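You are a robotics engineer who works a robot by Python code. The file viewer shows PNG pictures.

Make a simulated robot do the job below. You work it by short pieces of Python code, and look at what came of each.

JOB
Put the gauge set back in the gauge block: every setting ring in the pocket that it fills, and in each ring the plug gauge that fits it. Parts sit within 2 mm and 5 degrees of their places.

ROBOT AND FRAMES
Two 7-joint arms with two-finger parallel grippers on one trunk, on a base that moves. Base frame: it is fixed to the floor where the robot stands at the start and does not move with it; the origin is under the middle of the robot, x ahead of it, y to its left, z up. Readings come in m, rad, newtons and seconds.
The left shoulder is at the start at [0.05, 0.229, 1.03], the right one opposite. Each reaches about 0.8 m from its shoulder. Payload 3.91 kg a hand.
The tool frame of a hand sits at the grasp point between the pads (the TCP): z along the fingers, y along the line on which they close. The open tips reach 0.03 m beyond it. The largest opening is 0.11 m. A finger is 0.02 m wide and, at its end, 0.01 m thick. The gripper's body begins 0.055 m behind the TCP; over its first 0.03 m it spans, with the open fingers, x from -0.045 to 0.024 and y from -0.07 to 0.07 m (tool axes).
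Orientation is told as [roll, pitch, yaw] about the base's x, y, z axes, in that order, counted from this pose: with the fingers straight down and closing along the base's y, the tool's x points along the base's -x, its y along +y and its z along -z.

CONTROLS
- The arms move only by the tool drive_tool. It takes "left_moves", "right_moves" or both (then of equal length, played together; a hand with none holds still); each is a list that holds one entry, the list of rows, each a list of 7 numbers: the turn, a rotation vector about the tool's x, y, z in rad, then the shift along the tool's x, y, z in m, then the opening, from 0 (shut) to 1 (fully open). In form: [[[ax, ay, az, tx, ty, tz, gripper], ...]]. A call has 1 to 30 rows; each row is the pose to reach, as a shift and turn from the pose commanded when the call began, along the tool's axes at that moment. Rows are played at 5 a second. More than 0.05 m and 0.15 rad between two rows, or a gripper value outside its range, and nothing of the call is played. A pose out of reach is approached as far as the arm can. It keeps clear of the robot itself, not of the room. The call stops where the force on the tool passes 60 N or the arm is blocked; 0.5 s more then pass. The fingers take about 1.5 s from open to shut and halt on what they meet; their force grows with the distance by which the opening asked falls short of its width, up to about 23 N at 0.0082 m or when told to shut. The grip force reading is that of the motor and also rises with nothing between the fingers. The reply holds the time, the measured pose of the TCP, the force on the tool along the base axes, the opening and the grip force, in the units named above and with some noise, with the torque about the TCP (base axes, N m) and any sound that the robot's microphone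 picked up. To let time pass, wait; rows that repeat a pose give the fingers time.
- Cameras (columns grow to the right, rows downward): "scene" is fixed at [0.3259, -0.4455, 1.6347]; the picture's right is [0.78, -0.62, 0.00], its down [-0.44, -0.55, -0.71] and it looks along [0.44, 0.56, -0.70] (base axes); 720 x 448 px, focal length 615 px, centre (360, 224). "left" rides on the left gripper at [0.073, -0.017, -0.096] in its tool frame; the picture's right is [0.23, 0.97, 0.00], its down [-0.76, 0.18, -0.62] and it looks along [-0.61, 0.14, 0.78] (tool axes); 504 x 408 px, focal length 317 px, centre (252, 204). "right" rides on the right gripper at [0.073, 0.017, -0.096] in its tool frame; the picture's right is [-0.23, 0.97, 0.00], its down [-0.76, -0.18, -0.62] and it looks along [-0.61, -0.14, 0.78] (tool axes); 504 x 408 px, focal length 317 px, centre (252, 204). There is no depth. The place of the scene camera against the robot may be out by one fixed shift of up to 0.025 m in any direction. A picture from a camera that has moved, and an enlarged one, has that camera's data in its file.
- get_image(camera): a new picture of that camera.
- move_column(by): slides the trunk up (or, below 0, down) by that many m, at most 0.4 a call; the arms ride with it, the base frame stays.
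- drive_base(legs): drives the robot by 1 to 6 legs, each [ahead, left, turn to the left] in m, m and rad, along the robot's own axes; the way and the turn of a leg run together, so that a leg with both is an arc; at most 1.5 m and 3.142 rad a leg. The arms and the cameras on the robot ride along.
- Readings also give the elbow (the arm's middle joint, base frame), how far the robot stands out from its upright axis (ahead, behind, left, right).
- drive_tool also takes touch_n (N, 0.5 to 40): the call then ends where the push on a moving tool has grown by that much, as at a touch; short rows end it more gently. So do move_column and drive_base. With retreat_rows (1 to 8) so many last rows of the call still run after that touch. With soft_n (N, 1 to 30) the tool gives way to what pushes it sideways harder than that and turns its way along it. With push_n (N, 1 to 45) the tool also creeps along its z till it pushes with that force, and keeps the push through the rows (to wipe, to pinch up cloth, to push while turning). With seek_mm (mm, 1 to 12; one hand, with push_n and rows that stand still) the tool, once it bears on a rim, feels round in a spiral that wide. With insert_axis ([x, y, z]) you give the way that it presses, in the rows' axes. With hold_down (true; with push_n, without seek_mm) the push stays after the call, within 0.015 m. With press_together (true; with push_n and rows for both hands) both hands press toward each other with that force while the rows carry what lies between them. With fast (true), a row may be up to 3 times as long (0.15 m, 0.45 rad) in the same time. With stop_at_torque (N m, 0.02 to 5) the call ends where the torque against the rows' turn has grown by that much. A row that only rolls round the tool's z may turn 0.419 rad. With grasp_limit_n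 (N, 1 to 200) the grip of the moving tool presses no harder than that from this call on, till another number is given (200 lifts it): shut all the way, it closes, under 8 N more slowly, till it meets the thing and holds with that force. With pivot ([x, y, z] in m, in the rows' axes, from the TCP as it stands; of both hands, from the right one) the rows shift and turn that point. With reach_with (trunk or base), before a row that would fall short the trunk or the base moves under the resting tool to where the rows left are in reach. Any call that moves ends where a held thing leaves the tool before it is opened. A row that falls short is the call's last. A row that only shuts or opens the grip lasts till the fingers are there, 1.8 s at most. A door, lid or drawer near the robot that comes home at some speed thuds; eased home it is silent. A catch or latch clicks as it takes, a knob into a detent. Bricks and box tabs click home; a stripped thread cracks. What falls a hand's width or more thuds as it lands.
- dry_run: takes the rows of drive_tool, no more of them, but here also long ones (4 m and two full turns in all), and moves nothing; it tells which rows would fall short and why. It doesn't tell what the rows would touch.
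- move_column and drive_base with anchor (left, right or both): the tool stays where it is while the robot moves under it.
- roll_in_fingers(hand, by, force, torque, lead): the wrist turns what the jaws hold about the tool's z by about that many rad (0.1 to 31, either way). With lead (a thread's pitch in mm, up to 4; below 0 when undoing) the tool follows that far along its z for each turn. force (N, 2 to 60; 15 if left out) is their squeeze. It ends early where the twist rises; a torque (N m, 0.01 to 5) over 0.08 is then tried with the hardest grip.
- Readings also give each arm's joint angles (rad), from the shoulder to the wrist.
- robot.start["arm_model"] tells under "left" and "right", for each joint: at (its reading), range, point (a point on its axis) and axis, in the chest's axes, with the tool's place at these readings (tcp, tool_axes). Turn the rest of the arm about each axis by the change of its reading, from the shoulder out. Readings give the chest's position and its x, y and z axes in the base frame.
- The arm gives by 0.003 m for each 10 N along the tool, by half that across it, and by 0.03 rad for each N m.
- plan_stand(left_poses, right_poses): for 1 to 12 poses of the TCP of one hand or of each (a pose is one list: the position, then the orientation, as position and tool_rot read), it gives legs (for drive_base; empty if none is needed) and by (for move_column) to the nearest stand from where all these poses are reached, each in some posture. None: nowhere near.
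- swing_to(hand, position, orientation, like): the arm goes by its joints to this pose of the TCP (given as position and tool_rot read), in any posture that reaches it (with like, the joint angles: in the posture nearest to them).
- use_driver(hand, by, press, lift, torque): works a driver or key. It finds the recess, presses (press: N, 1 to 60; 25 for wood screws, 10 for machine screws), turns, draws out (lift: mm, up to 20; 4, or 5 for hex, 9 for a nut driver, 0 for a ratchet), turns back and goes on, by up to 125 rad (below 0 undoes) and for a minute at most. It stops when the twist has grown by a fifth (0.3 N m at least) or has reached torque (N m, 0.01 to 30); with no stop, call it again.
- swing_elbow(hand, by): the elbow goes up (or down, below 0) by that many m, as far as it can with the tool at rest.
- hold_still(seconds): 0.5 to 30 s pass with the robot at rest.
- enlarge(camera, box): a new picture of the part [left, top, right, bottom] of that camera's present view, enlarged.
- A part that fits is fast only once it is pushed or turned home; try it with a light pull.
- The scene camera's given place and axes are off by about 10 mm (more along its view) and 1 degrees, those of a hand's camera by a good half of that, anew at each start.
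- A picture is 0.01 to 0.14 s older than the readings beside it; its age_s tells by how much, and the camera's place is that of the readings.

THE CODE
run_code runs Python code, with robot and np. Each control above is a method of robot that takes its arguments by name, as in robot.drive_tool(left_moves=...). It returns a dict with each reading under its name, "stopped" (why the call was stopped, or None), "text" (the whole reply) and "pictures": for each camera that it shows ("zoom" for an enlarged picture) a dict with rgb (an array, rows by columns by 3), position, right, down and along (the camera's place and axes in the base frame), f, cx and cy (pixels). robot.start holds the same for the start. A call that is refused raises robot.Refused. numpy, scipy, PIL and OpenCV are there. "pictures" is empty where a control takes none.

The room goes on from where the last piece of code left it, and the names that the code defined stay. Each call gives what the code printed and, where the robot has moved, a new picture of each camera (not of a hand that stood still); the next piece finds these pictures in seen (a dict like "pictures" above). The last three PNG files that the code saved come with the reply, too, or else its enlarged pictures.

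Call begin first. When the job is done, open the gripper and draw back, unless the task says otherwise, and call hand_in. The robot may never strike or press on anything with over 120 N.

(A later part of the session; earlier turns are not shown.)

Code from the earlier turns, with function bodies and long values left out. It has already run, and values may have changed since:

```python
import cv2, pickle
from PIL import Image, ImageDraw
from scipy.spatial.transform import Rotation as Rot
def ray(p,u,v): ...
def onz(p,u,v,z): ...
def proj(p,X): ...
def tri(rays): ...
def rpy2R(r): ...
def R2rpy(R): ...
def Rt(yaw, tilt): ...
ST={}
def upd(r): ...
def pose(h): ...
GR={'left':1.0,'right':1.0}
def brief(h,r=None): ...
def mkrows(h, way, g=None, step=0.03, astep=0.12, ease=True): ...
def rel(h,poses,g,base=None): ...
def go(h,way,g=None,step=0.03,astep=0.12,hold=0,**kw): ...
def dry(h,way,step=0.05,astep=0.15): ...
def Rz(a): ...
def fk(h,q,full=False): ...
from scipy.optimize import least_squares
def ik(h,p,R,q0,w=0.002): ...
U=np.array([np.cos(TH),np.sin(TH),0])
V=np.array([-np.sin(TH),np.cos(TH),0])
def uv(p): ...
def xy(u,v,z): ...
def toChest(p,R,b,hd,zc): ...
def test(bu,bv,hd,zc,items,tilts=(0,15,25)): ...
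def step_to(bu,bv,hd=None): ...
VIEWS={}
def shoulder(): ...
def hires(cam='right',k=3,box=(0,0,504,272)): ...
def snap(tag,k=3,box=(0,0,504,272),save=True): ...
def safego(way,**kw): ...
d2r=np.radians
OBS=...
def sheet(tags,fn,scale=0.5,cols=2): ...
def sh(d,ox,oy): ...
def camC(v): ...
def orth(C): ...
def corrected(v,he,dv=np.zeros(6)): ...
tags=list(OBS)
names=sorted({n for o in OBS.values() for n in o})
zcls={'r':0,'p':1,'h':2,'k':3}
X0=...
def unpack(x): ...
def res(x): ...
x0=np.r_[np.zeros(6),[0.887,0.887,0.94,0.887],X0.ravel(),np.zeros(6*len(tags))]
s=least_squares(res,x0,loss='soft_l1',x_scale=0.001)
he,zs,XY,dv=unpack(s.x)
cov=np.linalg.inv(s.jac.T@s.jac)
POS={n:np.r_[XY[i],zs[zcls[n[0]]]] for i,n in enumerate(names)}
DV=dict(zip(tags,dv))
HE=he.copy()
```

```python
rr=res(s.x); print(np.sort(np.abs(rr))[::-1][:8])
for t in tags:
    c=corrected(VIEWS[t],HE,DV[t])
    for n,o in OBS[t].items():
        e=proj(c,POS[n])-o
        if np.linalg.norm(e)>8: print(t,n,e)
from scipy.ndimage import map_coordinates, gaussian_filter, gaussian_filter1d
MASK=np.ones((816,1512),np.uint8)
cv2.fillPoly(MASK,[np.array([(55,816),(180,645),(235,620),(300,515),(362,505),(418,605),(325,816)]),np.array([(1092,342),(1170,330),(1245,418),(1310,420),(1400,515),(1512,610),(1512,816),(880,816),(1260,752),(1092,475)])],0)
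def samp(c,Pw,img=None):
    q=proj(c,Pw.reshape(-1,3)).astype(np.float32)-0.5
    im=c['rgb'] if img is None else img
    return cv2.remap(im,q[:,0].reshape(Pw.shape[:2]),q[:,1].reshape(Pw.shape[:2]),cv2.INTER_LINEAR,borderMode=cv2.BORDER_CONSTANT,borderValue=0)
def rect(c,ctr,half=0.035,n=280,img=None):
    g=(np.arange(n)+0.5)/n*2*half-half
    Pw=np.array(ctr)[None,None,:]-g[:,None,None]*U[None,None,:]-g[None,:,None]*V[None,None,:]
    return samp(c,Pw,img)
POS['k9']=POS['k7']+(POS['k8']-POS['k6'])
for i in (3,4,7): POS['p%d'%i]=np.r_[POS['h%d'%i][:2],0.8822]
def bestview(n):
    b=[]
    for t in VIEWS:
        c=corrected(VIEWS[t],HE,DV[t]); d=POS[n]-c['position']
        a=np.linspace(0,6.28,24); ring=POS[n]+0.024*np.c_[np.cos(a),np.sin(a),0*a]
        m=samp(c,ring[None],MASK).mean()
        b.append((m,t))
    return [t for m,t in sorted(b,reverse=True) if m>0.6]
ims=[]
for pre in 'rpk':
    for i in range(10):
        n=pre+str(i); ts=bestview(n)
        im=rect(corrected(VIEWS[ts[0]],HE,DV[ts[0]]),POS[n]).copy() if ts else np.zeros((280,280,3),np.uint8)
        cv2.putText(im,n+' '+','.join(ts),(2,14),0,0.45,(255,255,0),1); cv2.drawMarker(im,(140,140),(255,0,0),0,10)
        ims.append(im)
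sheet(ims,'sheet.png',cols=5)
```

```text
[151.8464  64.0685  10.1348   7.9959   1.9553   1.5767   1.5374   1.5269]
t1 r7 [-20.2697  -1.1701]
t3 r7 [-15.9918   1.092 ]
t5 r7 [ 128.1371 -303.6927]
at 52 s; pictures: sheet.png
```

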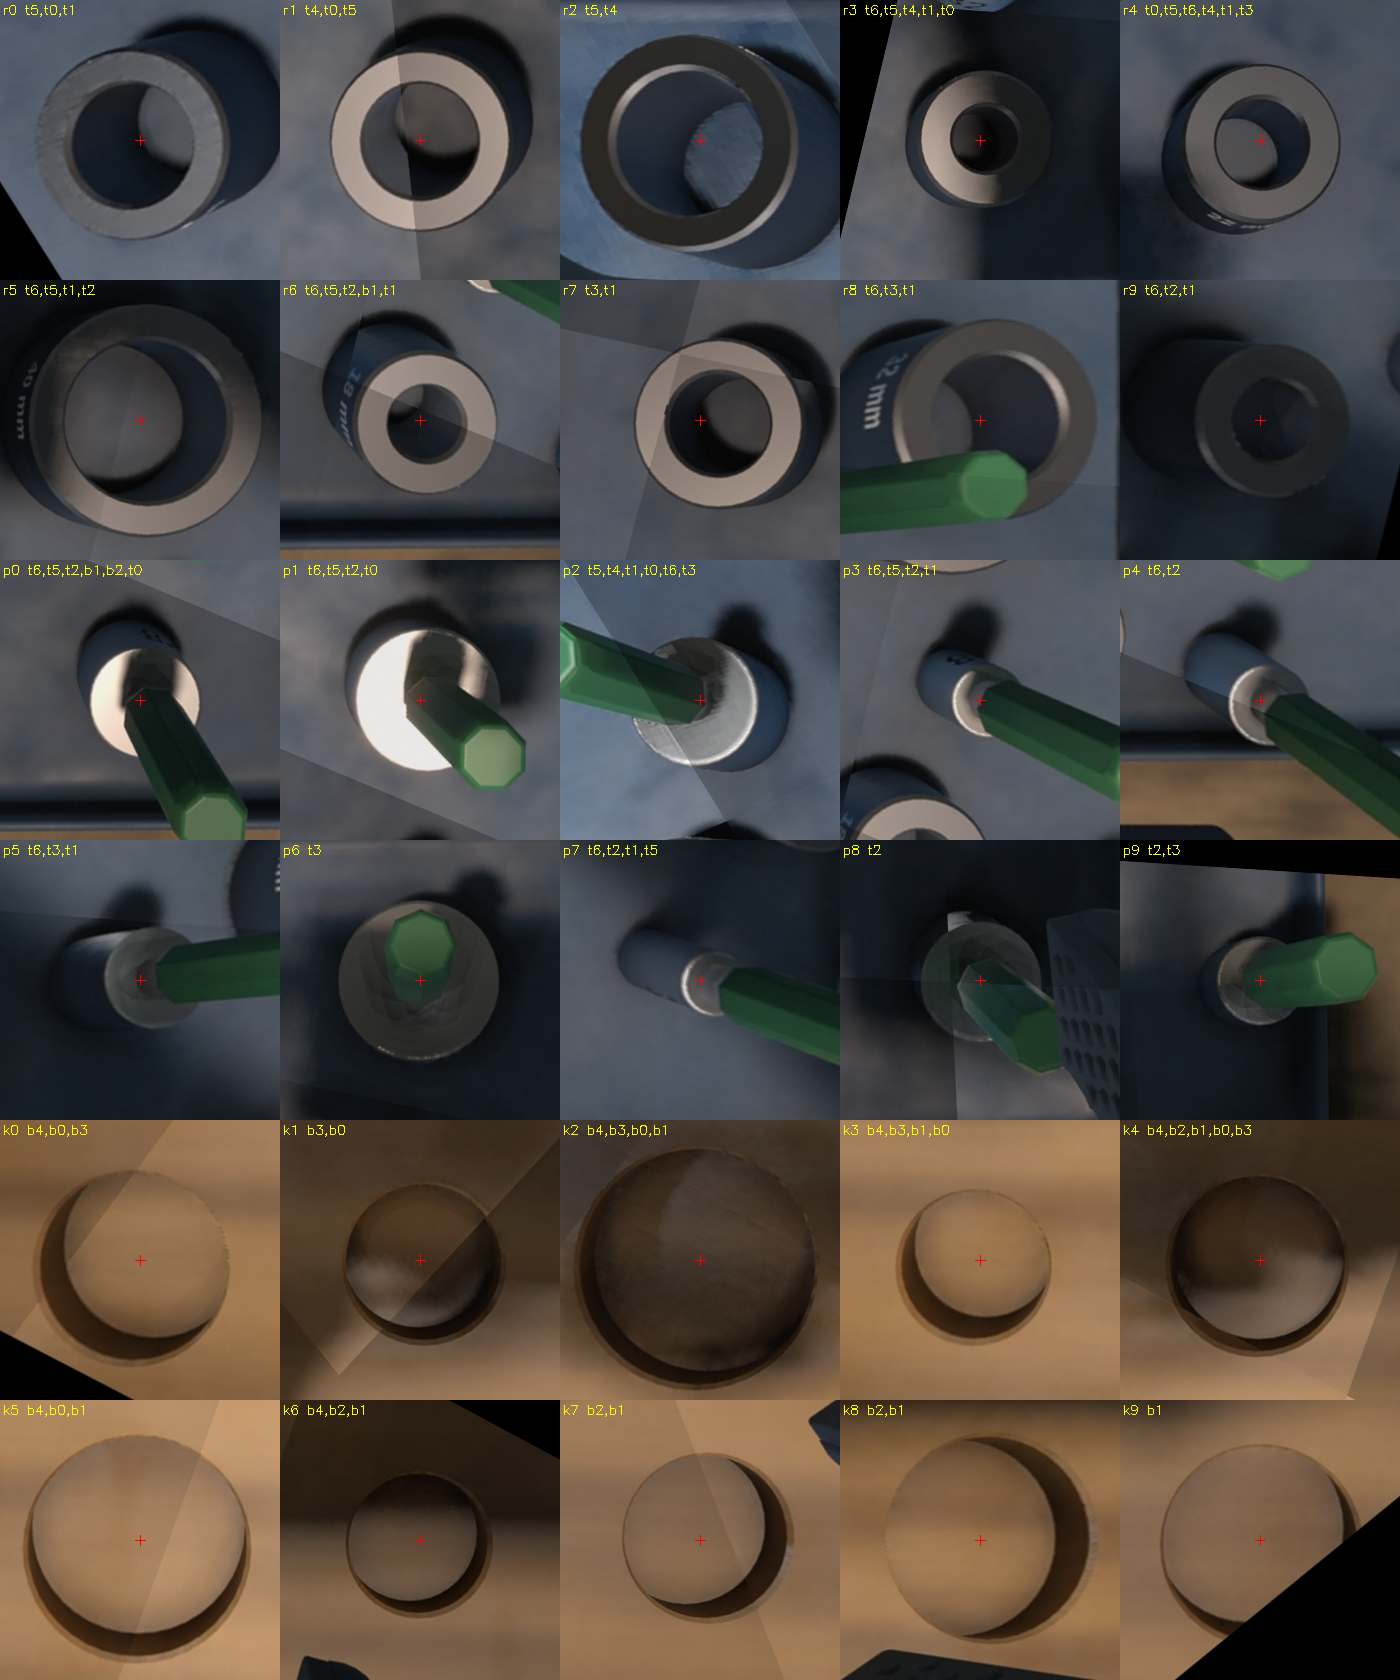

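```python
OBS['t5']['r4']=OBS['t5'].pop('r7')
s=least_squares(res,s.x,loss='soft_l1',x_scale=0.001)
he,zs,XY,dv=unpack(s.x); print(he*1000,zs,np.sqrt(np.mean(s.fun**2)),np.sort(np.abs(s.fun))[::-1][:5])
POS={n:np.r_[XY[i],zs[zcls[n[0]]]] for i,n in enumerate(names)}
DV=dict(zip(tags,dv)); HE=he.copy()
POS['k9']=POS['k7']+(POS['k8']-POS['k6'])
for i in (3,4,7): POS['p%d'%i]=np.r_[POS['h%d'%i][:2],zs[1]]
def prep(v):
    if 'lg' not in v: v['lg']=np.log(v['rgb'].astype(np.float32)+12.)
    return v['lg']
NA=120
ANG=np.arange(NA)*2*np.pi/NA; DIRS=np.c_[np.cos(ANG),np.sin(ANG),0*ANG]
def polar(c,lg,ctr,rs,mask=None):
    Pw=ctr[None,None,:]+DIRS[:,None,:]*rs[None,:,None]
    I=samp(c,Pw,lg); M=samp(c,Pw,MASK if mask is None else mask)
    I=gaussian_filter1d(I,1.5,axis=1); G=np.gradient(I,axis=1)
    return G,M
def hough(c,lg,ctr,rlo,rhi,span=0.003,mask=None,ret=False):
    st=0.0001; rs=np.arange(max(rlo-span*1.5,0.001),rhi+span*1.5,st)
    G,M=polar(c,lg,ctr,rs,mask); E=np.sqrt(np.linalg.norm(G,axis=2))*(M>0)
    best=None; rr=np.arange(rlo,rhi,st)
    for dx in np.arange(-span,span+1e-9,0.0002):
        for dy in np.arange(-span,span+1e-9,0.0002):
            off=DIRS[:,0]*dx+DIRS[:,1]*dy; q=(dx*dx+dy*dy-off**2)
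            idx=np.clip(np.round((rr[None,:]+off[:,None]-q[:,None]/(2*rr[None,:])-rs[0])/st).astype(int),0,len(rs)-1)
            sc=np.take_along_axis(E,idx,1).mean(0); j=sc.argmax()
            if best is None or sc[j]>best[0]: best=(sc[j],dx,dy,rr[j],sc)
    return (ctr+np.array([best[1],best[2],0]),best[3],best[0])+((rr,best[4]) if ret else ())
from scipy.signal import find_peaks
for pre in 'rk':
  for i in range(10):
    n=pre+str(i)
    for t in bestview(n):
        c=corrected(VIEWS[t],HE,DV[t])
        ctr,r,sc,rr,prof=hough(c,prep(VIEWS[t]),POS[n],0.006 if pre=='r' else 0.015,0.032,span=0.0012,ret=True)
        pk,_=find_peaks(prof,prominence=0.015); pk=pk[np.argsort(-prof[pk])][:4]
        print(n,t,np.round((ctr-POS[n])[:2]*1000,1),[(round(2000*rr[j],1),round(float(prof[j]),2)) for j in sorted(pk)])
```

```text
[ 4.4727 -0.5818  0.7831  1.8061  2.7846  8.595 ] [0.8842 0.8822 0.9391 0.8868] 0.4932655753620211 [2.1207 1.748  1.7253 1.5776 1.5451]
r0 t5 [-0.8  1.2] [(np.float64(31.4), 0.23), (np.float64(43.6), 0.15), (np.float64(47.0), 0.22)]
r0 t0 [-0.6  0.2] [(np.float64(14.2), 0.14), (np.float64(31.8), 0.6), (np.float64(33.8), 0.08), (np.float64(46.6), 0.57)]
r0 t1 [-0.2  0. ] [(np.float64(30.2), 0.34), (np.float64(40.8), 0.11), (np.float64(47.8), 0.23)]
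r1 t4 [-0.2  0. ] [(np.float64(28.2), 0.24), (np.float64(29.8), 0.51), (np.float64(44.2), 0.5), (np.float64(45.8), 0.25)]
r1 t0 [-0.4  0.2] [(np.float64(28.0), 0.31), (np.float64(30.0), 0.32), (np.float64(44.2), 0.42), (np.float64(45.8), 0.29)]
r1 t5 [-0.4  1.2] [(np.float64(27.0), 0.17), (np.float64(29.6), 0.18), (np.float64(45.0), 0.14), (np.float64(47.8), 0.16)]
r2 t5 [-1.2  0.8] [(np.float64(32.2), 0.16), (np.float64(45.8), 0.19), (np.float64(50.0), 0.16), (np.float64(58.4), 0.15)]
r2 t4 [-0.4  1. ] [(np.float64(20.8), 0.17), (np.float64(35.6), 0.23), (np.float64(38.0), 0.39), (np.float64(52.0), 0.39)]
r3 t6 [ 0.  -0.8] [(np.float64(15.6), 0.27), (np.float64(16.8), 0.44), (np.float64(31.4), 0.26), (np.float64(34.0), 0.25)]
r3 t5 [-0.6  1.2] [(np.float64(16.6), 0.43), (np.float64(31.4), 0.29), (np.float64(33.8), 0.3), (np.float64(50.0), 0.11)]
r3 t4 [-0.4  0. ] [(np.float64(16.0), 0.31), (np.float64(17.6), 0.63), (np.float64(32.4), 0.61), (np.float64(33.8), 0.29)]
r3 t1 [-0.4  0.8] [(np.float64(15.0), 0.25), (np.float64(18.0), 0.46), (np.float64(32.2), 0.41), (np.float64(35.0), 0.17)]
r3 t0 [-0.6  0. ] [(np.float64(16.0), 0.42), (np.float64(18.4), 0.21), (np.float64(32.0), 0.23), (np.float64(34.0), 0.31)]
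r4 t0 [-0.6 -0.2] [(np.float64(21.4), 0.21), (np.float64(24.0), 0.46), (np.float64(38.2), 0.43)]
r4 t5 [-0.4  1.2] [(np.float64(22.0), 0.35), (np.float64(37.4), 0.19), (np.float64(40.0), 0.32), (np.float64(41.8), 0.17)]
r4 t6 [-0.2 -1.2] [(np.float64(22.0), 0.3), (np.float64(26.0), 0.11), (np.float64(36.8), 0.12), (np.float64(40.0), 0.27)]
r4 t4 [-0.6  0.4] [(np.float64(16.0), 0.16), (np.float64(21.8), 0.45), (np.float64(37.8), 0.18), (np.float64(40.0), 0.28)]
r4 t1 [-0.4  0.6] [(np.float64(22.6), 0.24), (np.float64(24.0), 0.42), (np.float64(38.0), 0.41), (np.float64(42.4), 0.16)]
r4 t3 [-0.6  1. ] [(np.float64(21.4), 0.17), (np.float64(24.2), 0.24), (np.float64(38.2), 0.28)]
r5 t6 [-0.4 -1.2] [(np.float64(19.6), 0.13), (np.float64(40.2), 0.29), (np.float64(58.0), 0.35)]
r5 t5 [-0.8  1.2] [(np.float64(40.2), 0.34), (np.float64(42.2), 0.43), (np.float64(56.4), 0.39), (np.float64(57.6), 0.36)]
r5 t1 [-0.8  0.8] [(np.float64(40.0), 0.24), (np.float64(42.0), 0.56), (np.float64(56.4), 0.56), (np.float64(57.8), 0.27)]
r5 t2 [-0.6  0.8] [(np.float64(39.4), 0.23), (np.float64(40.6), 0.23), (np.float64(42.0), 0.5), (np.float64(56.2), 0.38)]
r6 t6 [-1.2 -1.2] [(np.float64(18.0), 0.21), (np.float64(20.0), 0.39), (np.float64(34.4), 0.39), (np.float64(36.2), 0.22)]
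r6 t5 [-1.2  1. ] [(np.float64(18.6), 0.32), (np.float64(35.4), 0.31), (np.float64(45.2), 0.13)]
r6 t2 [-0.8  1.2] [(np.float64(17.6), 0.23), (np.float64(20.0), 0.54), (np.float64(34.4), 0.51), (np.float64(59.2), 0.12)]
r6 b1 [-0.4 -0.4] [(np.float64(17.4), 0.17), (np.float64(20.0), 0.44), (np.float64(34.0), 0.4), (np.float64(39.4), 0.15)]
r6 t1 [-1.2  1.2] [(np.float64(17.4), 0.18), (np.float64(19.8), 0.41), (np.float64(24.8), 0.12), (np.float64(34.4), 0.29)]
r7 t3 [-0.2  0.6] [(np.float64(25.0), 0.26), (np.float64(27.0), 0.51), (np.float64(41.4), 0.48), (np.float64(51.4), 0.11)]
r7 t1 [-0.2  0.4] [(np.float64(25.0), 0.31), (np.float64(27.0), 0.49), (np.float64(41.2), 0.5), (np.float64(42.8), 0.3)]
r8 t6 [1.2 1.2] [(np.float64(17.6), 0.1), (np.float64(41.6), 0.17), (np.float64(47.2), 0.13)]
r8 t3 [-0.8  0.4] [(np.float64(32.0), 0.28), (np.float64(34.0), 0.57), (np.float64(48.6), 0.51), (np.float64(50.0), 0.34)]
r8 t1 [-0.4  0.4] [(np.float64(32.0), 0.45), (np.float64(34.4), 0.15), (np.float64(47.8), 0.17), (np.float64(50.0), 0.36)]
r9 t6 [-0.6 -1.2] [(np.float64(17.6), 0.14), (np.float64(21.8), 0.13), (np.float64(36.4), 0.18)]
r9 t2 [-0.2  0.4] [(np.float64(20.0), 0.38), (np.float64(22.0), 0.34), (np.float64(36.2), 0.37), (np.float64(38.0), 0.4)]
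r9 t1 [-0.4  0.2] [(np.float64(20.0), 0.27), (np.float64(22.0), 0.55), (np.float64(36.4), 0.51), (np.float64(37.8), 0.28)]
k0 b4 [-0.8  1.2] [(np.float64(33.6), 0.13), (np.float64(47.4), 0.25), (np.float64(60.6), 0.09)]
k0 b0 [-0.4 -0.8] [(np.float64(39.4), 0.18), (np.float64(46.6), 0.34)]
k0 b3 [-1.  -0.2] [(np.float64(35.4), 0.1), (np.float64(47.4), 0.25)]
k1 b3 [-0.6 -0.6] [(np.float64(32.2), 0.16), (np.float64(38.8), 0.36), (np.float64(41.8), 0.18)]
k1 b0 [-0.6 -0.4] [(np.float64(33.6), 0.18), (np.float64(38.4), 0.31), (np.float64(40.6), 0.38), (np.float64(54.6), 0.12)]
k2 b4 [-1.2  1. ] [(np.float64(50.4), 0.15), (np.float64(58.8), 0.3)]
k2 b3 [-1.2 -1. ] [(np.float64(48.4), 0.13), (np.float64(59.4), 0.28)]
k2 b0 [-1.2 -0.8] [(np.float64(49.2), 0.11), (np.float64(58.0), 0.32), (np.float64(60.8), 0.26)]
k2 b1 [-1.2 -1.2] [(np.float64(37.6), 0.12), (np.float64(49.0), 0.13), (np.float64(58.8), 0.25), (np.float64(61.6), 0.12)]
k3 b4 [-0.6  1.2] [(np.float64(37.2), 0.3)]
k3 b3 [-1.  -0.8] [(np.float64(37.2), 0.3), (np.float64(48.4), 0.1), (np.float64(54.8), 0.06), (np.float64(56.6), 0.06)]
k3 b1 [-0.2 -0.8] [(np.float64(36.4), 0.32)]
k3 b0 [-0.4 -0.4] [(np.float64(30.6), 0.18), (np.float64(36.6), 0.35), (np.float64(39.0), 0.22)]
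k4 b4 [-0.8  0.8] [(np.float64(38.0), 0.21), (np.float64(43.6), 0.38), (np.float64(46.2), 0.24)]
k4 b2 [ 0.  -1.2] [(np.float64(42.6), 0.23), (np.float64(44.4), 0.31)]
k4 b1 [-0.6 -0.6] [(np.float64(38.2), 0.2), (np.float64(43.4), 0.37), (np.float64(45.4), 0.28)]
k4 b0 [-0.6 -0.6] [(np.float64(43.6), 0.35), (np.float64(45.8), 0.24)]
k4 b3 [-1.  -1.2] [(np.float64(43.2), 0.17)]
k5 b4 [-1.2  1. ] [(np.float64(44.6), 0.14), (np.float64(54.8), 0.33)]
k5 b0 [-1.  -0.6] [(np.float64(46.6), 0.19), (np.float64(54.6), 0.38), (np.float64(57.4), 0.22), (np.float64(62.6), 0.07)]
k5 b1 [-1.2 -0.2] [(np.float64(53.8), 0.15), (np.float64(56.6), 0.24)]
k6 b4 [-0.6  0.8] [(np.float64(34.6), 0.42), (np.float64(37.4), 0.19)]
k6 b2 [ 0.4 -1.2] [(np.float64(35.2), 0.29)]
k6 b1 [-0.6 -0.4] [(np.float64(34.4), 0.36), (np.float64(36.6), 0.21)]
k7 b2 [ 0.6 -1.2] [(np.float64(41.0), 0.36)]
k7 b1 [-0.6 -0.2] [(np.float64(32.0), 0.15), (np.float64(40.4), 0.35), (np.float64(42.2), 0.21)]
k8 b2 [ 0.  -1.2] [(np.float64(36.0), 0.13), (np.float64(51.2), 0.24)]
k8 b1 [-0.8  0.2] [(np.float64(42.8), 0.17), (np.float64(50.4), 0.31)]
k9 b1 [-1.   0.2] [(np.float64(31.6), 0.06), (np.float64(33.0), 0.06), (np.float64(48.4), 0.2), (np.float64(50.2), 0.17)]
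at 52 s; pictures: none, as the robot has not moved
```

```python
RID=dict(r0=30,r1=28,r2=36,r3=16,r4=22,r5=40,r6=18,r7=25,r8=32,r9=20)
KID=dict(k0=28,k1=20,k2=40,k3=18,k4=25,k5=36,k6=16,k7=22,k8=32,k9=30)
PID=dict(p0=28,p1=36,p2=32,p3=18,p4=20,p5=25,p6=40,p7=16,p8=30,p9=22)
def circles(n,D=None):
    if n[0]=='r':
        d=(D or RID[n])/2000; return [(d+.001,0,1),(d,-.001,.5),(d+.009-.0009,0,1),(d+.009,-.0009,.5)]
    if n[0]=='k':
        d=((D or KID[n])+18.5)/2000; return [(d+.0012,0,.7),(d,-.0012,1)]
    if n[0]=='p':
        d=((D or PID[n])-0.4)/2000; return [(d-.0008,0,1),(d,-.0008,1)]
def grads(v,sig=1.0):
    if 'gx' not in v:
        lg=cv2.GaussianBlur(np.log(v['rgb'].astype(np.float32)+12.),(0,0),sig)
        v['gx']=cv2.Sobel(lg,cv2.CV_32F,1,0,ksize=3)/8; v['gy']=cv2.Sobel(lg,cv2.CV_32F,0,1,ksize=3)/8
        for e in range(504,lg.shape[1],504): v['gx'][:,e-3:e+3]=0
        for e in range(408,lg.shape[0],408): v['gy'][e-3:e+3]=0
        v.pop('lg',None)
    return v['gx'],v['gy']
def score(c,g,ctrs,circ,mask=MASK,Rm=None):
    tot=np.zeros(len(ctrs)); D=DIRS if Rm is None else DIRS@Rm.T; zax=np.array([0,0,1.]) if Rm is None else Rm[:,2]
    for cc in circ:
        r,dz,w=cc[:3]
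        base=D*r+zax*dz
        q0=proj(c,ctrs[len(ctrs)//2]+base); tg=np.roll(q0,-1,0)-np.roll(q0,1,0); nr=np.c_[tg[:,1],-tg[:,0]]; nr/=np.linalg.norm(nr,axis=1)[:,None]
        q=(proj(c,ctrs[:,None,:]+base[None])-0.5).astype(np.float32)
        gx=cv2.remap(g[0],q[...,0],q[...,1],cv2.INTER_LINEAR); gy=cv2.remap(g[1],q[...,0],q[...,1],cv2.INTER_LINEAR)
        e=np.sqrt(np.linalg.norm(gx*nr[None,:,0,None]+gy*nr[None,:,1,None],axis=2))
        if mask is not None: e=e*cv2.remap(mask,q[...,0],q[...,1],cv2.INTER_NEAREST)
        if len(cc)>3: e=e*cc[3][None]
        tot+=w*e.mean(1)
    return tot
def fitc(c,g,ctr,circ,span=0.003,mask=MASK,Rm=None):
    ctr=np.array(ctr,float); B=np.eye(3) if Rm is None else Rm
    for sp,st in ((span,0.0002),(0.0003,0.00005)):
        a=np.arange(-sp,sp+1e-9,st); X,Y=np.meshgrid(a,a); cs=ctr+np.c_[X.ravel(),Y.ravel(),0*X.ravel()]@B.T
        sc=score(c,g,cs,circ,mask,Rm); ctr=cs[sc.argmax()]
        if sp==span: med=np.median(sc)
    return ctr,sc.max(),sc.max()/max(med,1e-6)
names=[p+str(i) for p in 'rpk' for i in range(10)]; tags=list(VIEWS)
zcls={'r':0,'p':1,'k':3}
def res(x):
    he,zs,XY,dv=unpack(x); out=[]
    for i,t in enumerate(tags):
        c=corrected(VIEWS[t],he,dv[i])
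        idx=[names.index(n) for n in OB2[t]]
        Pw=np.c_[XY[idx],[zs[zcls[n[0]]] for n in OB2[t]]]
        out.append(((proj(c,Pw)-np.array(list(OB2[t].values())))/0.6).ravel())
        out.append(dv[i]/np.array([.001]*3+[.001]*3))
    out.append(he/np.array([.006]*3+[.012]*3)); out.append([(zs[2]-0.939)*1000])
    return np.concatenate(out)
for it in range(3):
    OB2={t:{} for t in tags}
    for n in names:
        for t in bestview(n):
            c=corrected(VIEWS[t],HE,DV[t]); ctr,sc,ratio=fitc(c,grads(VIEWS[t]),POS[n],circles(n),span=0.003 if it==0 else 0.0014)
            if ratio>1.3: OB2[t][n]=proj(c,ctr)
    x0=np.r_[HE,[POS['r0'][2],POS['p0'][2],0.939,POS['k0'][2]],np.array([POS[n][:2] for n in names]).ravel(),np.array([DV[t] for t in tags]).ravel()]
    s=least_squares(res,x0,loss='cauchy',f_scale=2,x_scale=0.001)
    he,zs,XY,dv=unpack(s.x); print(sum(len(o) for o in OB2.values()),he*1000,zs,np.median(np.abs(s.fun)),np.sort(np.abs(s.fun))[::-1][:6])
    POS.update({n:np.r_[XY[i],zs[zcls[n[0]]]] for i,n in enumerate(names)}); DV=dict(zip(tags,dv)); HE=he.copy()
cov=np.linalg.pinv(s.jac.T@s.jac); print('sd',np.sqrt(np.diag(cov))[:10]*1000)
for t,d in zip(tags,dv): print(t,np.round(d*1000,1))
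for n in names: print(n,uv(POS[n]),sum(n in o for o in OB2.values()))
for i in range(10):
    n='p%d'%i; Ds=np.arange(14,43,1.0); tot=np.zeros(len(Ds))
    for t in bestview(n):
        c=corrected(VIEWS[t],HE,DV[t]); tot+=[score(c,grads(VIEWS[t]),POS[n][None],circles(n,D))[0] for D in Ds]
    print(n,PID[n],Ds[np.argsort(-tot)[:3]],np.sort(tot)[::-1][:3])
```

```text
96 [ 4.3252 -1.0603  0.5704  4.7287  3.1841 10.2802] [0.8854 0.8834 0.939  0.8883] 0.3214766961428003 [7.1045 6.0779 4.5322 3.5862 2.6932 2.5249]
69 [ 4.5692 -0.7094  0.0785  5.3755  2.5133  9.2463] [0.8859 0.8843 0.939  0.8881] 0.12457179801325917 [1.919  1.3576 1.1335 1.1255 1.1213 1.1128]
76 [ 4.4197 -0.427   0.0282  6.069   3.0717  9.5273] [0.8862 0.8844 0.939  0.8883] 0.15634923732723868 [2.0339 1.264  1.2479 1.1631 1.1606 1.0278]
code22:62: RuntimeWarning: invalid value encountered in sqrt
  cov=np.linalg.pinv(s.jac.T@s.jac); print('sd',np.sqrt(np.diag(cov))[:10]*1000)
sd [0.6488 1.3305 1.9042 1.1496 1.3445 1.8421 2.465  2.4565 1.     2.438 ]
b0 [-0.9 -0.6 -1.2 -0.1  0.1  0.1]
b1 [ 0.6 -1.   2.  -0.2 -0.2  0.5]
t0 [ 0.3  0.2 -0.3  0.1 -0.   0.4]
t1 [-0.2 -1.2 -0.9 -0.4  0.  -0.5]
t2 [-0.7  0.9  0.4  0.3  0.2 -0.2]
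t3 [ 1.3 -0.1  0.  -0.  -0.2  0.1]
t4 [-0.1  0.3  1.2  0.2  0.  -0.1]
t5 [-0.9  0.  -0.7 -0.1  0.5  0. ]
t6 [-0.2  0.7  0.3  0.1  0.3 -0.1]
b2 [ 0.  -0.4  0.3 -0.   0.1 -0.1]
b3 [ 0.4  0.6 -0.6  0.1 -0.2 -0.1]
b4 [ 0.4  0.3  0.2  0.1 -0.1 -0.1]
r0 [0.8292 0.3178 0.8862] 3
r1 [0.9051 0.3242 0.8862] 3
r2 [0.9983 0.3183 0.8862] 2
r3 [0.9001 0.2349 0.8862] 4
r4 [0.9821 0.1757 0.8862] 5
r5 [0.8759 0.1636 0.8862] 4
r6 [0.7749 0.1715 0.8862] 5
r7 [0.9771 0.1002 0.8862] 2
r8 [0.9306 0.0156 0.8862] 2
r9 [0.847  0.0267 0.8862] 2
p0 [0.7739 0.2336 0.8844] 4
p1 [0.8314 0.2357 0.8844] 2
p2 [0.9511 0.2328 0.8844] 2
p3 [0.8156 0.1535 0.8844] 1
p4 [0.7608 0.119  0.8844] 0
p5 [0.9078 0.0759 0.8844] 1
p6 [1.0041 0.0035 0.8844] 0
p7 [0.7951 0.0508 0.8844] 2
p8 [ 0.7906 -0.0143  0.8844] 1
p9 [ 0.8589 -0.0358  0.8844] 2
k0 [0.564  0.5271 0.8883] 3
k1 [0.64   0.5264 0.8883] 2
k2 [0.6393 0.4504 0.8883] 4
k3 [0.5632 0.4511 0.8883] 4
k4 [0.6386 0.3744 0.8883] 4
k5 [0.5626 0.3751 0.8883] 4
k6 [0.6379 0.2985 0.8883] 3
k7 [0.5619 0.2991 0.8883] 2
k8 [0.6372 0.2225 0.8883] 2
k9 [0.561  0.223  0.8883] 1
p0 28 [28. 29. 30.] [4.5002 3.9593 3.5444]
p1 36 [36. 37. 38.] [3.2987 3.246  2.7068]
p2 32 [33. 32. 34.] [4.2852 4.2598 3.8527]
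p3 18 [18. 19. 17.] [2.6    2.5295 2.3223]
p4 20 [14. 15. 16.] [1.0948 1.0542 0.9829]
p5 25 [25. 26. 24.] [2.0539 1.9997 1.7672]
p6 40 [37. 38. 36.] [0.5507 0.5328 0.4661]
p7 16 [16. 17. 18.] [2.4917 2.2229 2.1926]
p8 30 [32. 33. 29.] [0.5189 0.5154 0.5075]
p9 22 [23. 22. 24.] [1.3934 1.384  1.2737]
at 52 s; pictures: none, as the robot has not moved
```

```python
cp=[];cr=[]
for t,v in VIEWS.items():
    c=corrected(v,HE,DV[t]); C=camC(c)
    cp.append(v['R'].T@(c['position']-v['tcp'])); cr.append(Rot.from_matrix(v['R'].T@C).as_rotvec())
cp=np.array(cp);cr=np.array(cr); print(cp.mean(0),cp.std(0),cr.mean(0),cr.std(0))
CT=cp.mean(0); CR=Rot.from_rotvec(cr.mean(0)).as_matrix()
def toolcam(f=951.1,cx=756,cy=612): return dict(position=CT,right=CR[:,0],down=CR[:,1],along=CR[:,2],f=f,cx=cx,cy=cy)
tc=toolcam()
for X,o in [((.01,.055,.03),(1099,349)),((-.01,.055,.03),(1101,473)),((.01,-.055,.03),(356,513)),((-.01,-.055,.03),(411,608))]:
    oo,d=ray(tc,*o); print(X,proj(tc,X),o, oo+d*(X[1]-oo[1])/d[1])
# heights
for pre,rad in (('r',lambda n:RID[n]/2000),('k',lambda n:(KID[n]+18.5)/2000),('p',lambda n:PID[n]/2000)):
    dzs=-np.arange(0.004,0.032,0.0005); tot=np.zeros(len(dzs))
    for i in range(10):
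        n=pre+str(i)
        for t in bestview(n):
            c=corrected(VIEWS[t],HE,DV[t]); tot+=[score(c,grads(VIEWS[t]),POS[n][None],[(rad(n),dz,1)])[0] for dz in dzs]
    pk,_=find_peaks(tot,prominence=0.05); print(pre,[(round(float(dzs[j]),4),round(float(tot[j]),2)) for j in pk])
for i in range(10):
    n='h%d'%i; rs=[ray(corrected(VIEWS[t],HE,DV[t]),*o[n]) for t,o in OBS.items() if n in o]
    if len(rs)>1: print(n,uv(tri(rs)[0]))
    else: t=[t for t,o in OBS.items() if n in o][0]; print(n,uv(onz(corrected(VIEWS[t],HE,DV[t]),*OBS[t][n],0.9405)))
c=corrected(VIEWS['t4'],HE,DV['t4'])
print('wall',uv(onz(c,333,58,0.862)),uv(onz(c,1500,180,0.862)),'tray rim',uv(onz(c,800,222,0.872)),uv(onz(c,372,400,0.872)),'riser',uv(onz(c,305,500,0.862)),uv(onz(c,107,735,0.96)))
c=corrected(VIEWS['t2'],HE,DV['t2']); print('rim',uv(onz(c,1195,150,0.872)),uv(onz(c,800,560,0.872)))
print(tri([ray(corrected(VIEWS['t4'],HE,DV['t4']),105,736),ray(corrected(VIEWS['t0'],HE,DV['t0']),190,284)]))
```

```text
[ 0.0726  0.0209 -0.0952] [0.0011 0.0004 0.0008] [-0.4796 -0.5942  1.7333] [0.0016 0.0011 0.0011]
(0.01, 0.055, 0.03) [1094.2794  350.7625] (1099, 349) [0.0113 0.055  0.0277]
(-0.01, 0.055, 0.03) [1096.7736  473.8634] (1101, 473) [-0.0085  0.055   0.0277]
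(0.01, -0.055, 0.03) [365.4652 511.972 ] (356, 513) [ 0.0114 -0.055   0.0276]
(-0.01, -0.055, 0.03) [423.0847 611.0332] (411, 608) [-0.0072 -0.055   0.0273]
r [(-0.01, 7.79), (-0.0205, 10.39)]
k [(-0.0085, 10.35)]
p [(-0.0185, 9.55)]
h0 [0.7743 0.2335 0.9393]
h1 [0.8316 0.2356 0.9388]
h2 [0.9512 0.233  0.9393]
h3 [0.8153 0.1539 0.9385]
h4 [0.757  0.1177 0.9381]
h5 [0.9072 0.0764 0.9378]
h6 [1.0045 0.006  0.9405]
h7 [0.7956 0.0508 0.94  ]
h8 [ 0.7886 -0.0129  0.9405]
h9 [ 0.8593 -0.036   0.9405]
wall [1.0824 0.4128 0.862 ] [1.0859 0.0614 0.862 ] tray rim [1.0488 0.2562 0.872 ] [0.9781 0.3857 0.872 ] riser [0.9411 0.4124 0.862 ] [0.8873 0.4007 0.96  ]
rim [ 0.8529 -0.0557  0.872 ] [0.74   0.0543 0.872 ]
(array([0.9601, 0.1604, 0.9542]), [0.00034997238382764435, 0.0003499723838275971])
at 52 s; pictures: none, as the robot has not moved
```

```python
for i,(u_,v_) in {4:(0.757,0.1177),6:(1.0045,0.006),8:(0.7886,-0.0129)}.items(): POS['p%d'%i]=xy(u_,v_,0.8844)
def nudge(dp,dr=(0,0,0),g=None,n=None,hold=0,step=0.02,**kw):
    # relative move in base axes
    if g is not None: GR['right']=g
    p,R=pose('right'); dp=np.array(dp,float); dr=np.array(dr,float)
    n=n or int(max(1,np.ceil(np.linalg.norm(dp)/step),np.ceil(np.linalg.norm(dr)/0.1)))
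    rows=[list(map(float,R.T@dr*i/n))+list(map(float,R.T@dp*i/n))+[float(GR['right'])] for i in range(1,n+1)]
    rows+=[rows[-1]]*hold
    r=upd(robot.drive_tool(right_moves=[rows],**kw))
    if r['stopped']: print('STOPPED:',r['stopped'])
    return r
def box(x0,x1,y0,y1,z0,z1): return np.array([[x,y,z] for x in (x0,x1) for y in (y0,y1) for z in (z0,z1)])
def gmask(w,c):
    # mask of the free picture area for opening w; c gives f,cx,cy and size
    tcm=toolcam(c['f'],c['cx'],c['cy']); m=np.ones(c['rgb'].shape[:2],np.uint8)
    for sgn in (1,-1):
        for b in (box(-.010,.013,sgn*(w/2-.0005),sgn*(w/2+.011),-.06,.029),box(-.010,.013,sgn*w/2,sgn*(w/2+.02),-.05,.006)):
            cv2.fillConvexPoly(m,cv2.convexHull(np.round(proj(tcm,b)).astype(np.int32)),0)
    k=c['f']/951.1; pts_=np.array([(0,950),(1512,715),(1512,1300),(0,1300)],float)
    cv2.fillPoly(m,[np.round((pts_-[756,612])*k+[c['cx'],c['cy']]).astype(np.int32)],0)
    return m
def look(tag='last',k=3,box=(0,0,504,272),save=False):
    v=snap(tag,k,box,save=False); VIEWS.pop(tag)
    v['w']=ST['right_width']; c=corrected(v,HE); c['v']=v; c['mask']=gmask(v['w'],v); c['g']=grads(v)
    return c
def ctcp(c):
    Rw=camC(c)@CR.T; return c['position']-Rw@CT,Rw
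def visible(c,n,rad=0.024):
    a=np.linspace(0,6.28,24); ring=POS[n]+rad*np.c_[np.cos(a),np.sin(a),0*a]
    if (POS[n]-c['position'])@c['along']<0.03: return 0
    return samp(c,ring[None],c['mask']).mean()
def localize(c,ns,span=0.003,verbose=True,circ=None):
    # shift the camera so that the landmarks ns fit
    circ=circ or circles
    ns=[n for n in ns if visible(c,n)>0.3]
    d=np.zeros(3)
    for sp,st,zs_ in ((span,0.0003,np.arange(-0.003,0.0031,0.00075)),(0.0005,0.0001,np.arange(-0.0008,0.00081,0.0002))):
        a=np.arange(-sp,sp+1e-9,st); X,Y,Z=np.meshgrid(a,a,zs_); ds=d+np.c_[X.ravel(),Y.ravel(),Z.ravel()]
        tot=sum(score(c,c['g'],POS[n]+ds,circ(n),c['mask']) for n in ns)
        d=ds[tot.argmax()]
        if sp==span: med=np.median(tot)
    c['position']=c['position']-d
    if verbose: print('localize',ns,'shift mm',np.round(-d*1000,2),'ratio %.2f'%(tot.max()/med))
    return d
def overlay(c,items,fn=None,scale=1.0,mask=False):
    im=c['rgb'].copy()
    if mask: im[c['mask']==0]=(im[c['mask']==0]*0.6+np.array([60,0,0])).astype(np.uint8)
    for it in items:
        ctr,circ,col=it[:3]; Rm=it[3] if len(it)>3 else np.eye(3)
        for cc in circ:
            q=proj(c,ctr+(DIRS*cc[0]+[0,0,cc[1]])@Rm.T)-0.5
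            for x,y in q[::2]: cv2.circle(im,(int(round(x)),int(round(y))),1,col,-1)
    if scale!=1: im=cv2.resize(im,None,fx=scale,fy=scale,interpolation=cv2.INTER_AREA)
    if fn: Image.fromarray(im).save(fn)
    return im
KS=['k%d'%i for i in range(10)]
r=safego([(xy(0.601,0.413,0.935),Rt(d2r(35),0))],g=0.0); nudge([0,0,0],n=3); brief('right'); print(ST['right_elbow'])
c=look(); localize(c,KS); print(ctcp(c)[0],pose('right')[0]); zc0=ctcp(c)[0][2]; zr0=pose('right')[0][2]
overlay(c,[(POS[n],circles(n),(0,255,0)) for n in KS if visible(c,n)>0.1],'o.png',mask=True)
r=nudge([0,0,-0.025],n=12,touch_n=3); print(r['text'])
c2=look(); localize(c2,KS); print(ctcp(c2)[0],pose('right')[0],ST['right_mean force'])
r=nudge([0,0,0.04])
```

```text
right t 54.7 p [0.6889, 0.2405, 0.9332] rpy [0.002, 0.001, -2.537] F [0.2, -0.1, -0.3] w 0.0 gf 18.1 q [-0.684, 2.239, 0.593, 1.62, -1.072, 1.363, 0.939] stop: None
[0.662, -0.0553, 1.1768]
localize ['k2', 'k3', 'k4', 'k6', 'k7'] shift mm [-0.3   0.5   0.75] ratio 2.20
[0.6885 0.2409 0.9339] [0.6889 0.2405 0.9333]
STOPPED: stopped in row 10 (right hand): the force on the tool changed by as much as was asked; the commanded pose now lies on the row's line, as far along as the tool got
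time: 57.7
left_position: [0.2082, 0.4483, 1.2094]
left_tool_rot: [-0.001, 0.001, 1.142]
left_contact_force: [-0.1, -0.2, 0.2]
left_moment: [0.02, 0.02, 0.02]
left_width: 0.1101
left_finger_force: 0.0
left_joint angles: [2.47, 0.342, -1.916, 1.011, -0.84, 2.007, -2.457]
left_elbow: [-0.0261, 0.3226, 1.2576]
right_position: [0.6892, 0.2423, 0.9185]
right_tool_rot: [0.002, 0.001, -2.537]
right_contact_force: [0.7, -1.2, 1.1]
right_moment: [0.0, 0.02, 0.0]
right_width: 0.0
right_finger_force: 18.5
right_joint angles: [-0.709, 2.239, 0.581, 1.628, -1.082, 1.325, 0.942]
right_elbow: [0.6662, -0.0514, 1.1722]
right joints allow a turn about the tool's z of: [2.269, -4.014]
trunk travel left (down, up): [-0.251, 0.252]
robot x, y, heading: [0.1598, -0.0309, 1.142]
stands out: [0.549, 0.295, 0.387, 0.538]
chest position: [0.1618, -0.0319, 1.0296]
chest axes: [[0.4168, 0.909, 0.0001], [-0.909, 0.4168, 0.0], [-0.0001, -0.0001, 1.0]]
stopped in row 10 (right hand): the force on the tool changed by as much as was asked; the commanded pose now lies on the row's line, as far along as the tool got
localize ['k2', 'k3', 'k4', 'k6'] shift mm [ 0.4 -1.1  0. ] ratio 2.37
[0.6889 0.2416 0.9182] [0.6892 0.2423 0.9185] [0.07, 0.06, 0.54]
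at 59 s; pictures: scene, right, o.png
```

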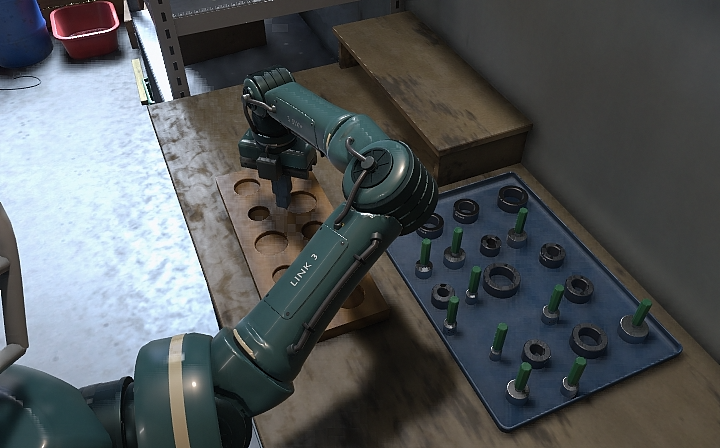

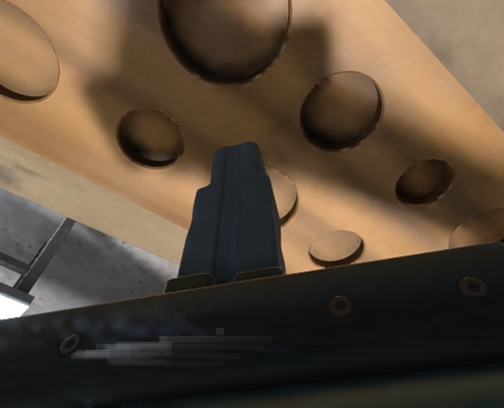

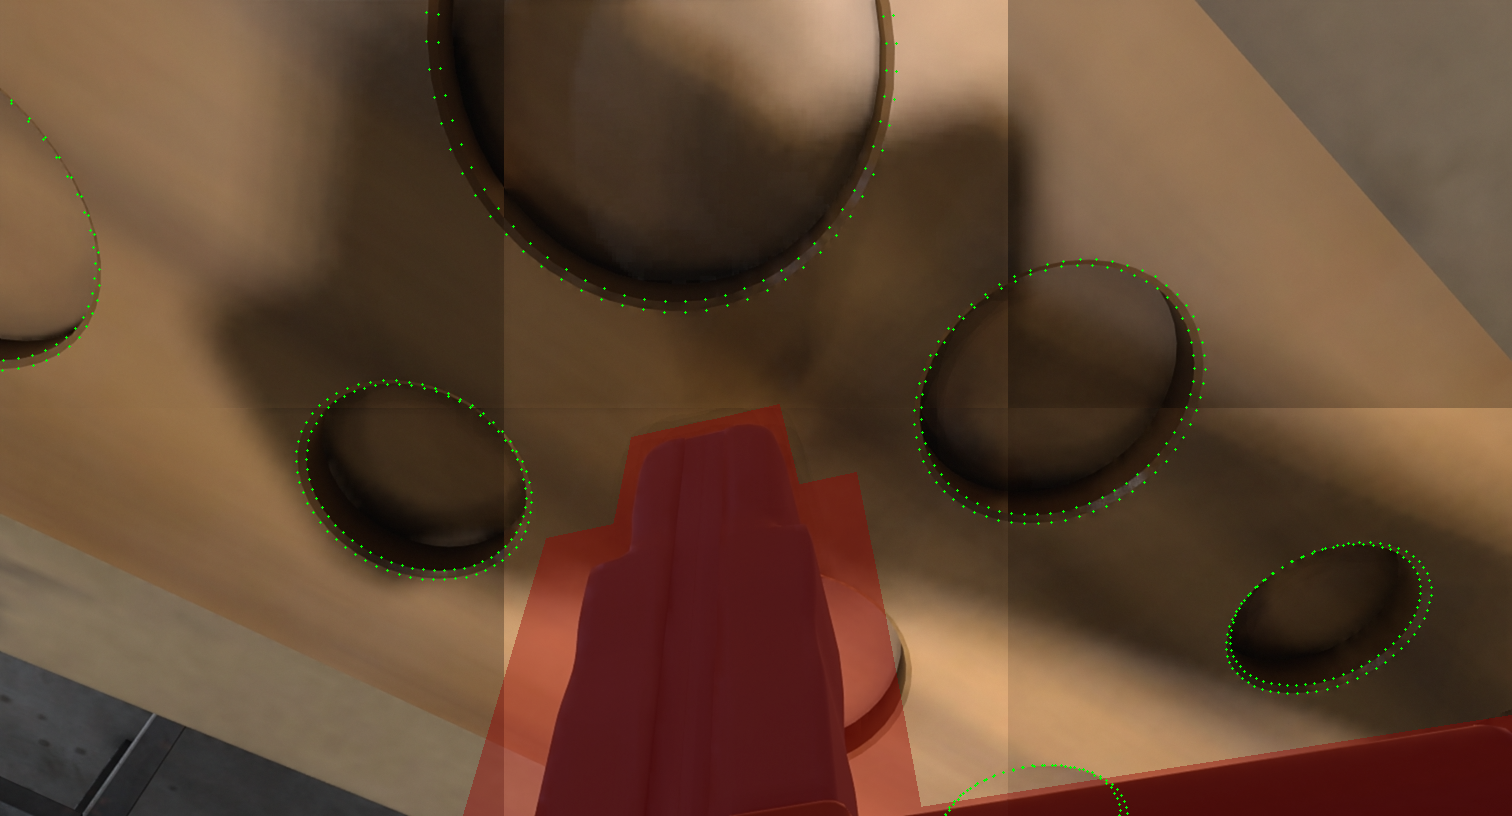

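```python
ZF=0.8642; ZR=0.8862; ZK=0.8883; ZPF=ZK-0.0085
def surf(x0,x1,y0,y1,z0,z1,st=0.004):
    g=[np.linspace(a,b,max(2,int(np.ceil(abs(b-a)/st))+1)) for a,b in((x0,x1),(y0,y1),(z0,z1))]
    P_=np.array(np.meshgrid(*g,indexing='ij')).reshape(3,-1).T
    on=np.zeros(len(P_),bool)
    for i in range(3): on|=(P_[:,i]==g[i][0])|(P_[:,i]==g[i][-1])
    return P_[on]
BODY=np.vstack([surf(-.045,.024,-.07,.07,-.085,-.055,.006),surf(-.05,.045,-.072,.072,-.13,-.085,.01),surf(.024,.105,0.0,.042,-.135,-.08,.008)])
def gpts(w):
    f=[]
    for s_ in(1,-1): f+=[surf(-.0105,.0105,s_*w/2,s_*(w/2+.0105),.003,.03),surf(-.012,.012,s_*w/2,s_*(w/2+.018),-.055,.003)]
    return np.vstack(f)
def dcyl(P_,c,r,zt):
    a=np.hypot(P_[:,0]-c[0],P_[:,1]-c[1])-r; b=P_[:,2]-zt
    return np.where((a<0)&(b<0),np.maximum(a,b),np.hypot(np.maximum(a,0),np.maximum(b,0)))
def clearance(p,R,w,skip=(),detail=False):
    P_=np.vstack([BODY,gpts(w)])@R.T+p; out={}
    for n in POS:
        if n in skip or n[0] not in 'rp' or np.linalg.norm(POS[n][:2]-p[:2])>0.2: continue
        if n[0]=='r': out[n]=dcyl(P_,POS[n],RID[n]/2000+.009,POS[n][2]).min()
        else: out[n]=min(dcyl(P_,POS[n],PID[n]/2000,POS[n][2]).min(),dcyl(P_,POS[n],0.0075,POS[n][2]+0.056).min())
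    u_=P_@U; v_=P_@V
    out['wall']=(1.082-u_).min()-0.008
    out['riser']=np.linalg.norm(np.maximum(np.c_[0.885-u_,0.398-v_,P_[:,2]-0.958],0),axis=1).min()-0.003
    k=min(out,key=out.get)
    return (out[k],k) if not detail else out
def ringtcp(ctr,R,depth=0.0105):
    # fingertip centre is depth below the ring top, on the ring axis
    return np.array(ctr)-[0,0,depth]-R[:,2]*0.03 - np.array([R[0,2],R[1,2],0])*0.004*0
def wrist(p,R): return p-R[:,2]*0.19
def plan_grasp(n,sh_,tilts=(0,5,10,15,20,25,30),maxreach=0.592,show=4):
    res_=[]
    d=POS[n]-sh_; y0=np.degrees(np.arctan2(d[1],d[0]))
    for t in tilts:
        for dy in range(-90,91,10):
            R=Rt(d2r(y0+dy),d2r(t))
            if n[0]=='r': p=ringtcp(POS[n],R); w=(RID[n]+18+12)/1000
            else: p=POS[n]+[0,0,0.056-0.033]-R[:,2]*0.03; w=0.034
            reach=np.linalg.norm(wrist(p,R)-sh_)
            if reach>maxreach: continue
            cl,k=clearance(p,R,w,skip=(n,))
            res_.append((min(cl,0.014)*1000-t*0.15-abs(dy)*0.02,round(y0+dy),t,round(cl*1000,1),k,round(reach,3)))
    res_.sort(reverse=True)
    return [x[1:] for x in res_[:show]]
for bv in (0.012,0.12,0.22):
    sh_=xy(0.40,bv+0.01,1.08); print('base v',bv)
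    for i in range(10): print(' r%d'%i,plan_grasp('r%d'%i,sh_,show=2))
```

```text
base v 0.012
 r0 [(19, 0, np.float64(20.2), 'p1', np.float64(0.522)), (29, 0, np.float64(20.5), 'p1', np.float64(0.522))]
 r1 [(36, 0, np.float64(17.9), 'riser', np.float64(0.589)), (46, 0, np.float64(15.8), 'r0', np.float64(0.589))]
 r2 [(41, 25, np.float64(9.4), 'p2', np.float64(0.589)), (31, 25, np.float64(6.6), 'p2', np.float64(0.581))]
 r3 [(8, 0, np.float64(16.7), 'r5', np.float64(0.544)), (18, 0, np.float64(15.0), 'p2', np.float64(0.544))]
 r4 [(-50, 5, np.float64(14.2), 'wall', np.float64(0.59)), (50, 10, np.float64(16.3), 'p2', np.float64(0.578))]
 r5 [(1, 0, np.float64(19.7), 'r3', np.float64(0.497)), (11, 0, np.float64(20.9), 'p1', np.float64(0.497))]
 r6 [(-73, 0, np.float64(16.9), 'p4', np.float64(0.404)), (-73, 5, np.float64(16.0), 'p0', np.float64(0.401))]
 r7 [(-57, 0, np.float64(15.1), 'wall', np.float64(0.583)), (63, 0, np.float64(16.9), 'wall', np.float64(0.583))]
 r8 [(-26, 0, np.float64(14.3), 'p5', np.float64(0.531)), (-36, 0, np.float64(20.2), 'p5', np.float64(0.531))]
 r9 [(-35, 0, np.float64(15.8), 'p9', np.float64(0.447)), (-45, 0, np.float64(19.7), 'p8', np.float64(0.447))]
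base v 0.12
 r0 [(8, 0, np.float64(20.2), 'p1', np.float64(0.469)), (18, 0, np.float64(20.2), 'p1', np.float64(0.469))]
 r1 [(36, 0, np.float64(18.0), 'riser', np.float64(0.541)), (46, 0, np.float64(15.7), 'r0', np.float64(0.541))]
 r2 [(42, 25, np.float64(9.4), 'p2', np.float64(0.559)), (52, 25, np.float64(9.0), 'p2', np.float64(0.572))]
 r3 [(7, 0, np.float64(16.2), 'r5', np.float64(0.511)), (17, 0, np.float64(15.7), 'p2', np.float64(0.511))]
 r4 [(-51, 5, np.float64(14.5), 'wall', np.float64(0.57)), (69, 0, np.float64(15.9), 'wall', np.float64(0.584))]
 r5 [(-1, 0, np.float64(18.1), 'r3', np.float64(0.477)), (9, 0, np.float64(20.5), 'p1', np.float64(0.477))]
 r6 [(-79, 0, np.float64(14.7), 'p3', np.float64(0.378)), (-69, 0, np.float64(13.7), 'p4', np.float64(0.378))]
 r7 [(-58, 0, np.float64(14.9), 'wall', np.float64(0.578)), (-48, 5, np.float64(16.0), 'p5', np.float64(0.562))]
 r8 [(-27, 0, np.float64(15.1), 'p5', np.float64(0.543)), (-37, 0, np.float64(20.2), 'p5', np.float64(0.543))]
 r9 [(-38, 0, np.float64(17.9), 'p9', np.float64(0.459)), (-48, 0, np.float64(19.0), 'p8', np.float64(0.459))]
base v 0.22
 r0 [(-4, 0, np.float64(20.5), 'p1', np.float64(0.438)), (6, 0, np.float64(20.2), 'p1', np.float64(0.438))]
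 r1 [(35, 0, np.float64(17.5), 'riser', np.float64(0.514)), (45, 0, np.float64(15.9), 'r0', np.float64(0.514))]
 r2 [(43, 25, np.float64(9.5), 'p2', np.float64(0.55)), (43, 20, np.float64(7.9), 'wall', np.float64(0.559))]
 r3 [(5, 0, np.float64(15.7), 'r5', np.float64(0.5)), (15, 0, np.float64(16.3), 'p2', np.float64(0.5))]
 r4 [(-51, 5, np.float64(14.4), 'wall', np.float64(0.568)), (-61, 5, np.float64(16.2), 'wall', np.float64(0.57))]
 r5 [(-3, 0, np.float64(17.0), 'r3', np.float64(0.481)), (7, 0, np.float64(20.2), 'p1', np.float64(0.481))]
 r6 [(-74, 0, np.float64(17.0), 'p3', np.float64(0.38)), (-74, 5, np.float64(16.0), 'p0', np.float64(0.368))]
 r7 [(-58, 0, np.float64(15.0), 'wall', np.float64(0.592)), (-48, 5, np.float64(16.0), 'p5', np.float64(0.574))]
 r8 [(-37, 0, np.float64(20.2), 'p5', np.float64(0.572)), (-27, 0, np.float64(15.0), 'p5', np.float64(0.572))]
 r9 [(-40, 0, np.float64(18.8), 'p9', np.float64(0.491)), (-50, 0, np.float64(18.8), 'p8', np.float64(0.491))]
at 59 s; pictures: none, as the robot has not moved
```

```python
r=nudge([0,0,0.05],g=0.65)
r=upd(robot.move_column(by=0.045)); print(ST['chest position'],r['stopped'])
RS=['r%d'%i for i in range(10)]
def elbow_ok(minz=1.09):
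    e=ST['right_elbow']
    if e[2]<minz:
        upd(robot.swing_elbow(hand='right',by=float(minz+0.03-e[2]))); print('elbow raised',e[2],'->',ST['right_elbow'][2])
def transit(p,R,z=1.02,g=None):
    p0,Ra=pose('right'); way=[]
    if p0[2]<z-0.004: way.append((np.r_[p0[:2],z],Ra))
    way.append((np.r_[p[:2],z],R))
    chk=mkrows('right',way+[(np.array(p),R)],step=0.06,astep=0.2)[-30:]
    t=dry('right',chk)['text']
    if 'every row is in reach' not in t: raise RuntimeError('DRY '+t)
    r=go('right',way,g=g,step=0.035,astep=0.13)
    if r['stopped']: raise RuntimeError(r['stopped'])
    elbow_ok()
def correct(c,pt,Rt_,**kw):
    p,R=ctcp(c); dr=Rot.from_matrix(Rt_@R.T).as_rotvec()
    return nudge(np.array(pt)-p,dr,**kw)
def fit3(c,ctr,circ,span=0.003,zspan=0.003,Rm=None,mask=None):
    mask=c['mask'] if mask is None else mask
    d=np.array(ctr,float)
    for sp,st,zs_ in ((span,0.00025,np.arange(-zspan,zspan+1e-9,0.0005)),(0.0005,0.0001,np.arange(-0.0008,0.00081,0.0002))):
        a=np.arange(-sp,sp+1e-9,st); X,Y,Z=np.meshgrid(a,a,zs_); ds=d+np.c_[X.ravel(),Y.ravel(),Z.ravel()]
        tot=score(c,c['g'],ds,circ,mask,Rm); d=ds[tot.argmax()]
        if sp==span: med=np.median(tot)
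    return d,tot.max()/max(med,1e-6)
def approach_ring(n,yaw,tilt):
    R=Rt(d2r(yaw),d2r(tilt)); pg=ringtcp(POS[n],R); w=(RID[n]+18+12)/1000
    print(n,'clearance',clearance(pg,R,w,skip=(n,)))
    transit(pg,R,g=w/0.11)
    go('right',[(pg+[0,0,0.085],R)],hold=1)
    c=look(); localize(c,[m for m in RS if np.linalg.norm(POS[m]-POS[n])<0.16])
    correct(c,pg+[0,0,0.022],R,step=0.015,hold=1,touch_n=8); elbow_ok()
    c=look(); localize(c,[n]); p,Rn=ctcp(c)
    print('offset mm',(p-pg)*1000,'rot mrad',Rot.from_matrix(Rn@R.T).as_rotvec()*1000,'elbow',ST['right_elbow'])
    return c,pg,R
c,pg,R=approach_ring('r5',5,0)
overlay(c,[(POS[n],circles(n),(0,255,0)) for n in RS if visible(c,n)>0.1],'o.png',scale=0.7); brief('right')
```

```text
[0.1611, -0.0318, 1.0765] None
r5 clearance (np.float64(0.020057088479835086), 'p1')
localize ['r3', 'r5', 'r6', 'r8', 'r9'] shift mm [-1.3 -0.7  0.4] ratio 2.85
localize ['r5'] shift mm [-0.7  -0.3   0.95] ratio 2.90
offset mm [ 0.1674  0.1608 21.9607] rot mrad [-2.3251 -0.9214  6.2044] elbow [0.6456, -0.2456, 1.1431]
right t 68.9 p [0.8874, -0.0721, 0.9266] rpy [0.005, 0.0, -3.048] F [0.8, -0.6, 1.4] w 0.0704 gf 0.0 q [0.689, 1.881, -0.885, 1.351, -1.302, 1.463, 0.592] stop: None
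at 69 s; pictures: scene, right, left, o.png
```

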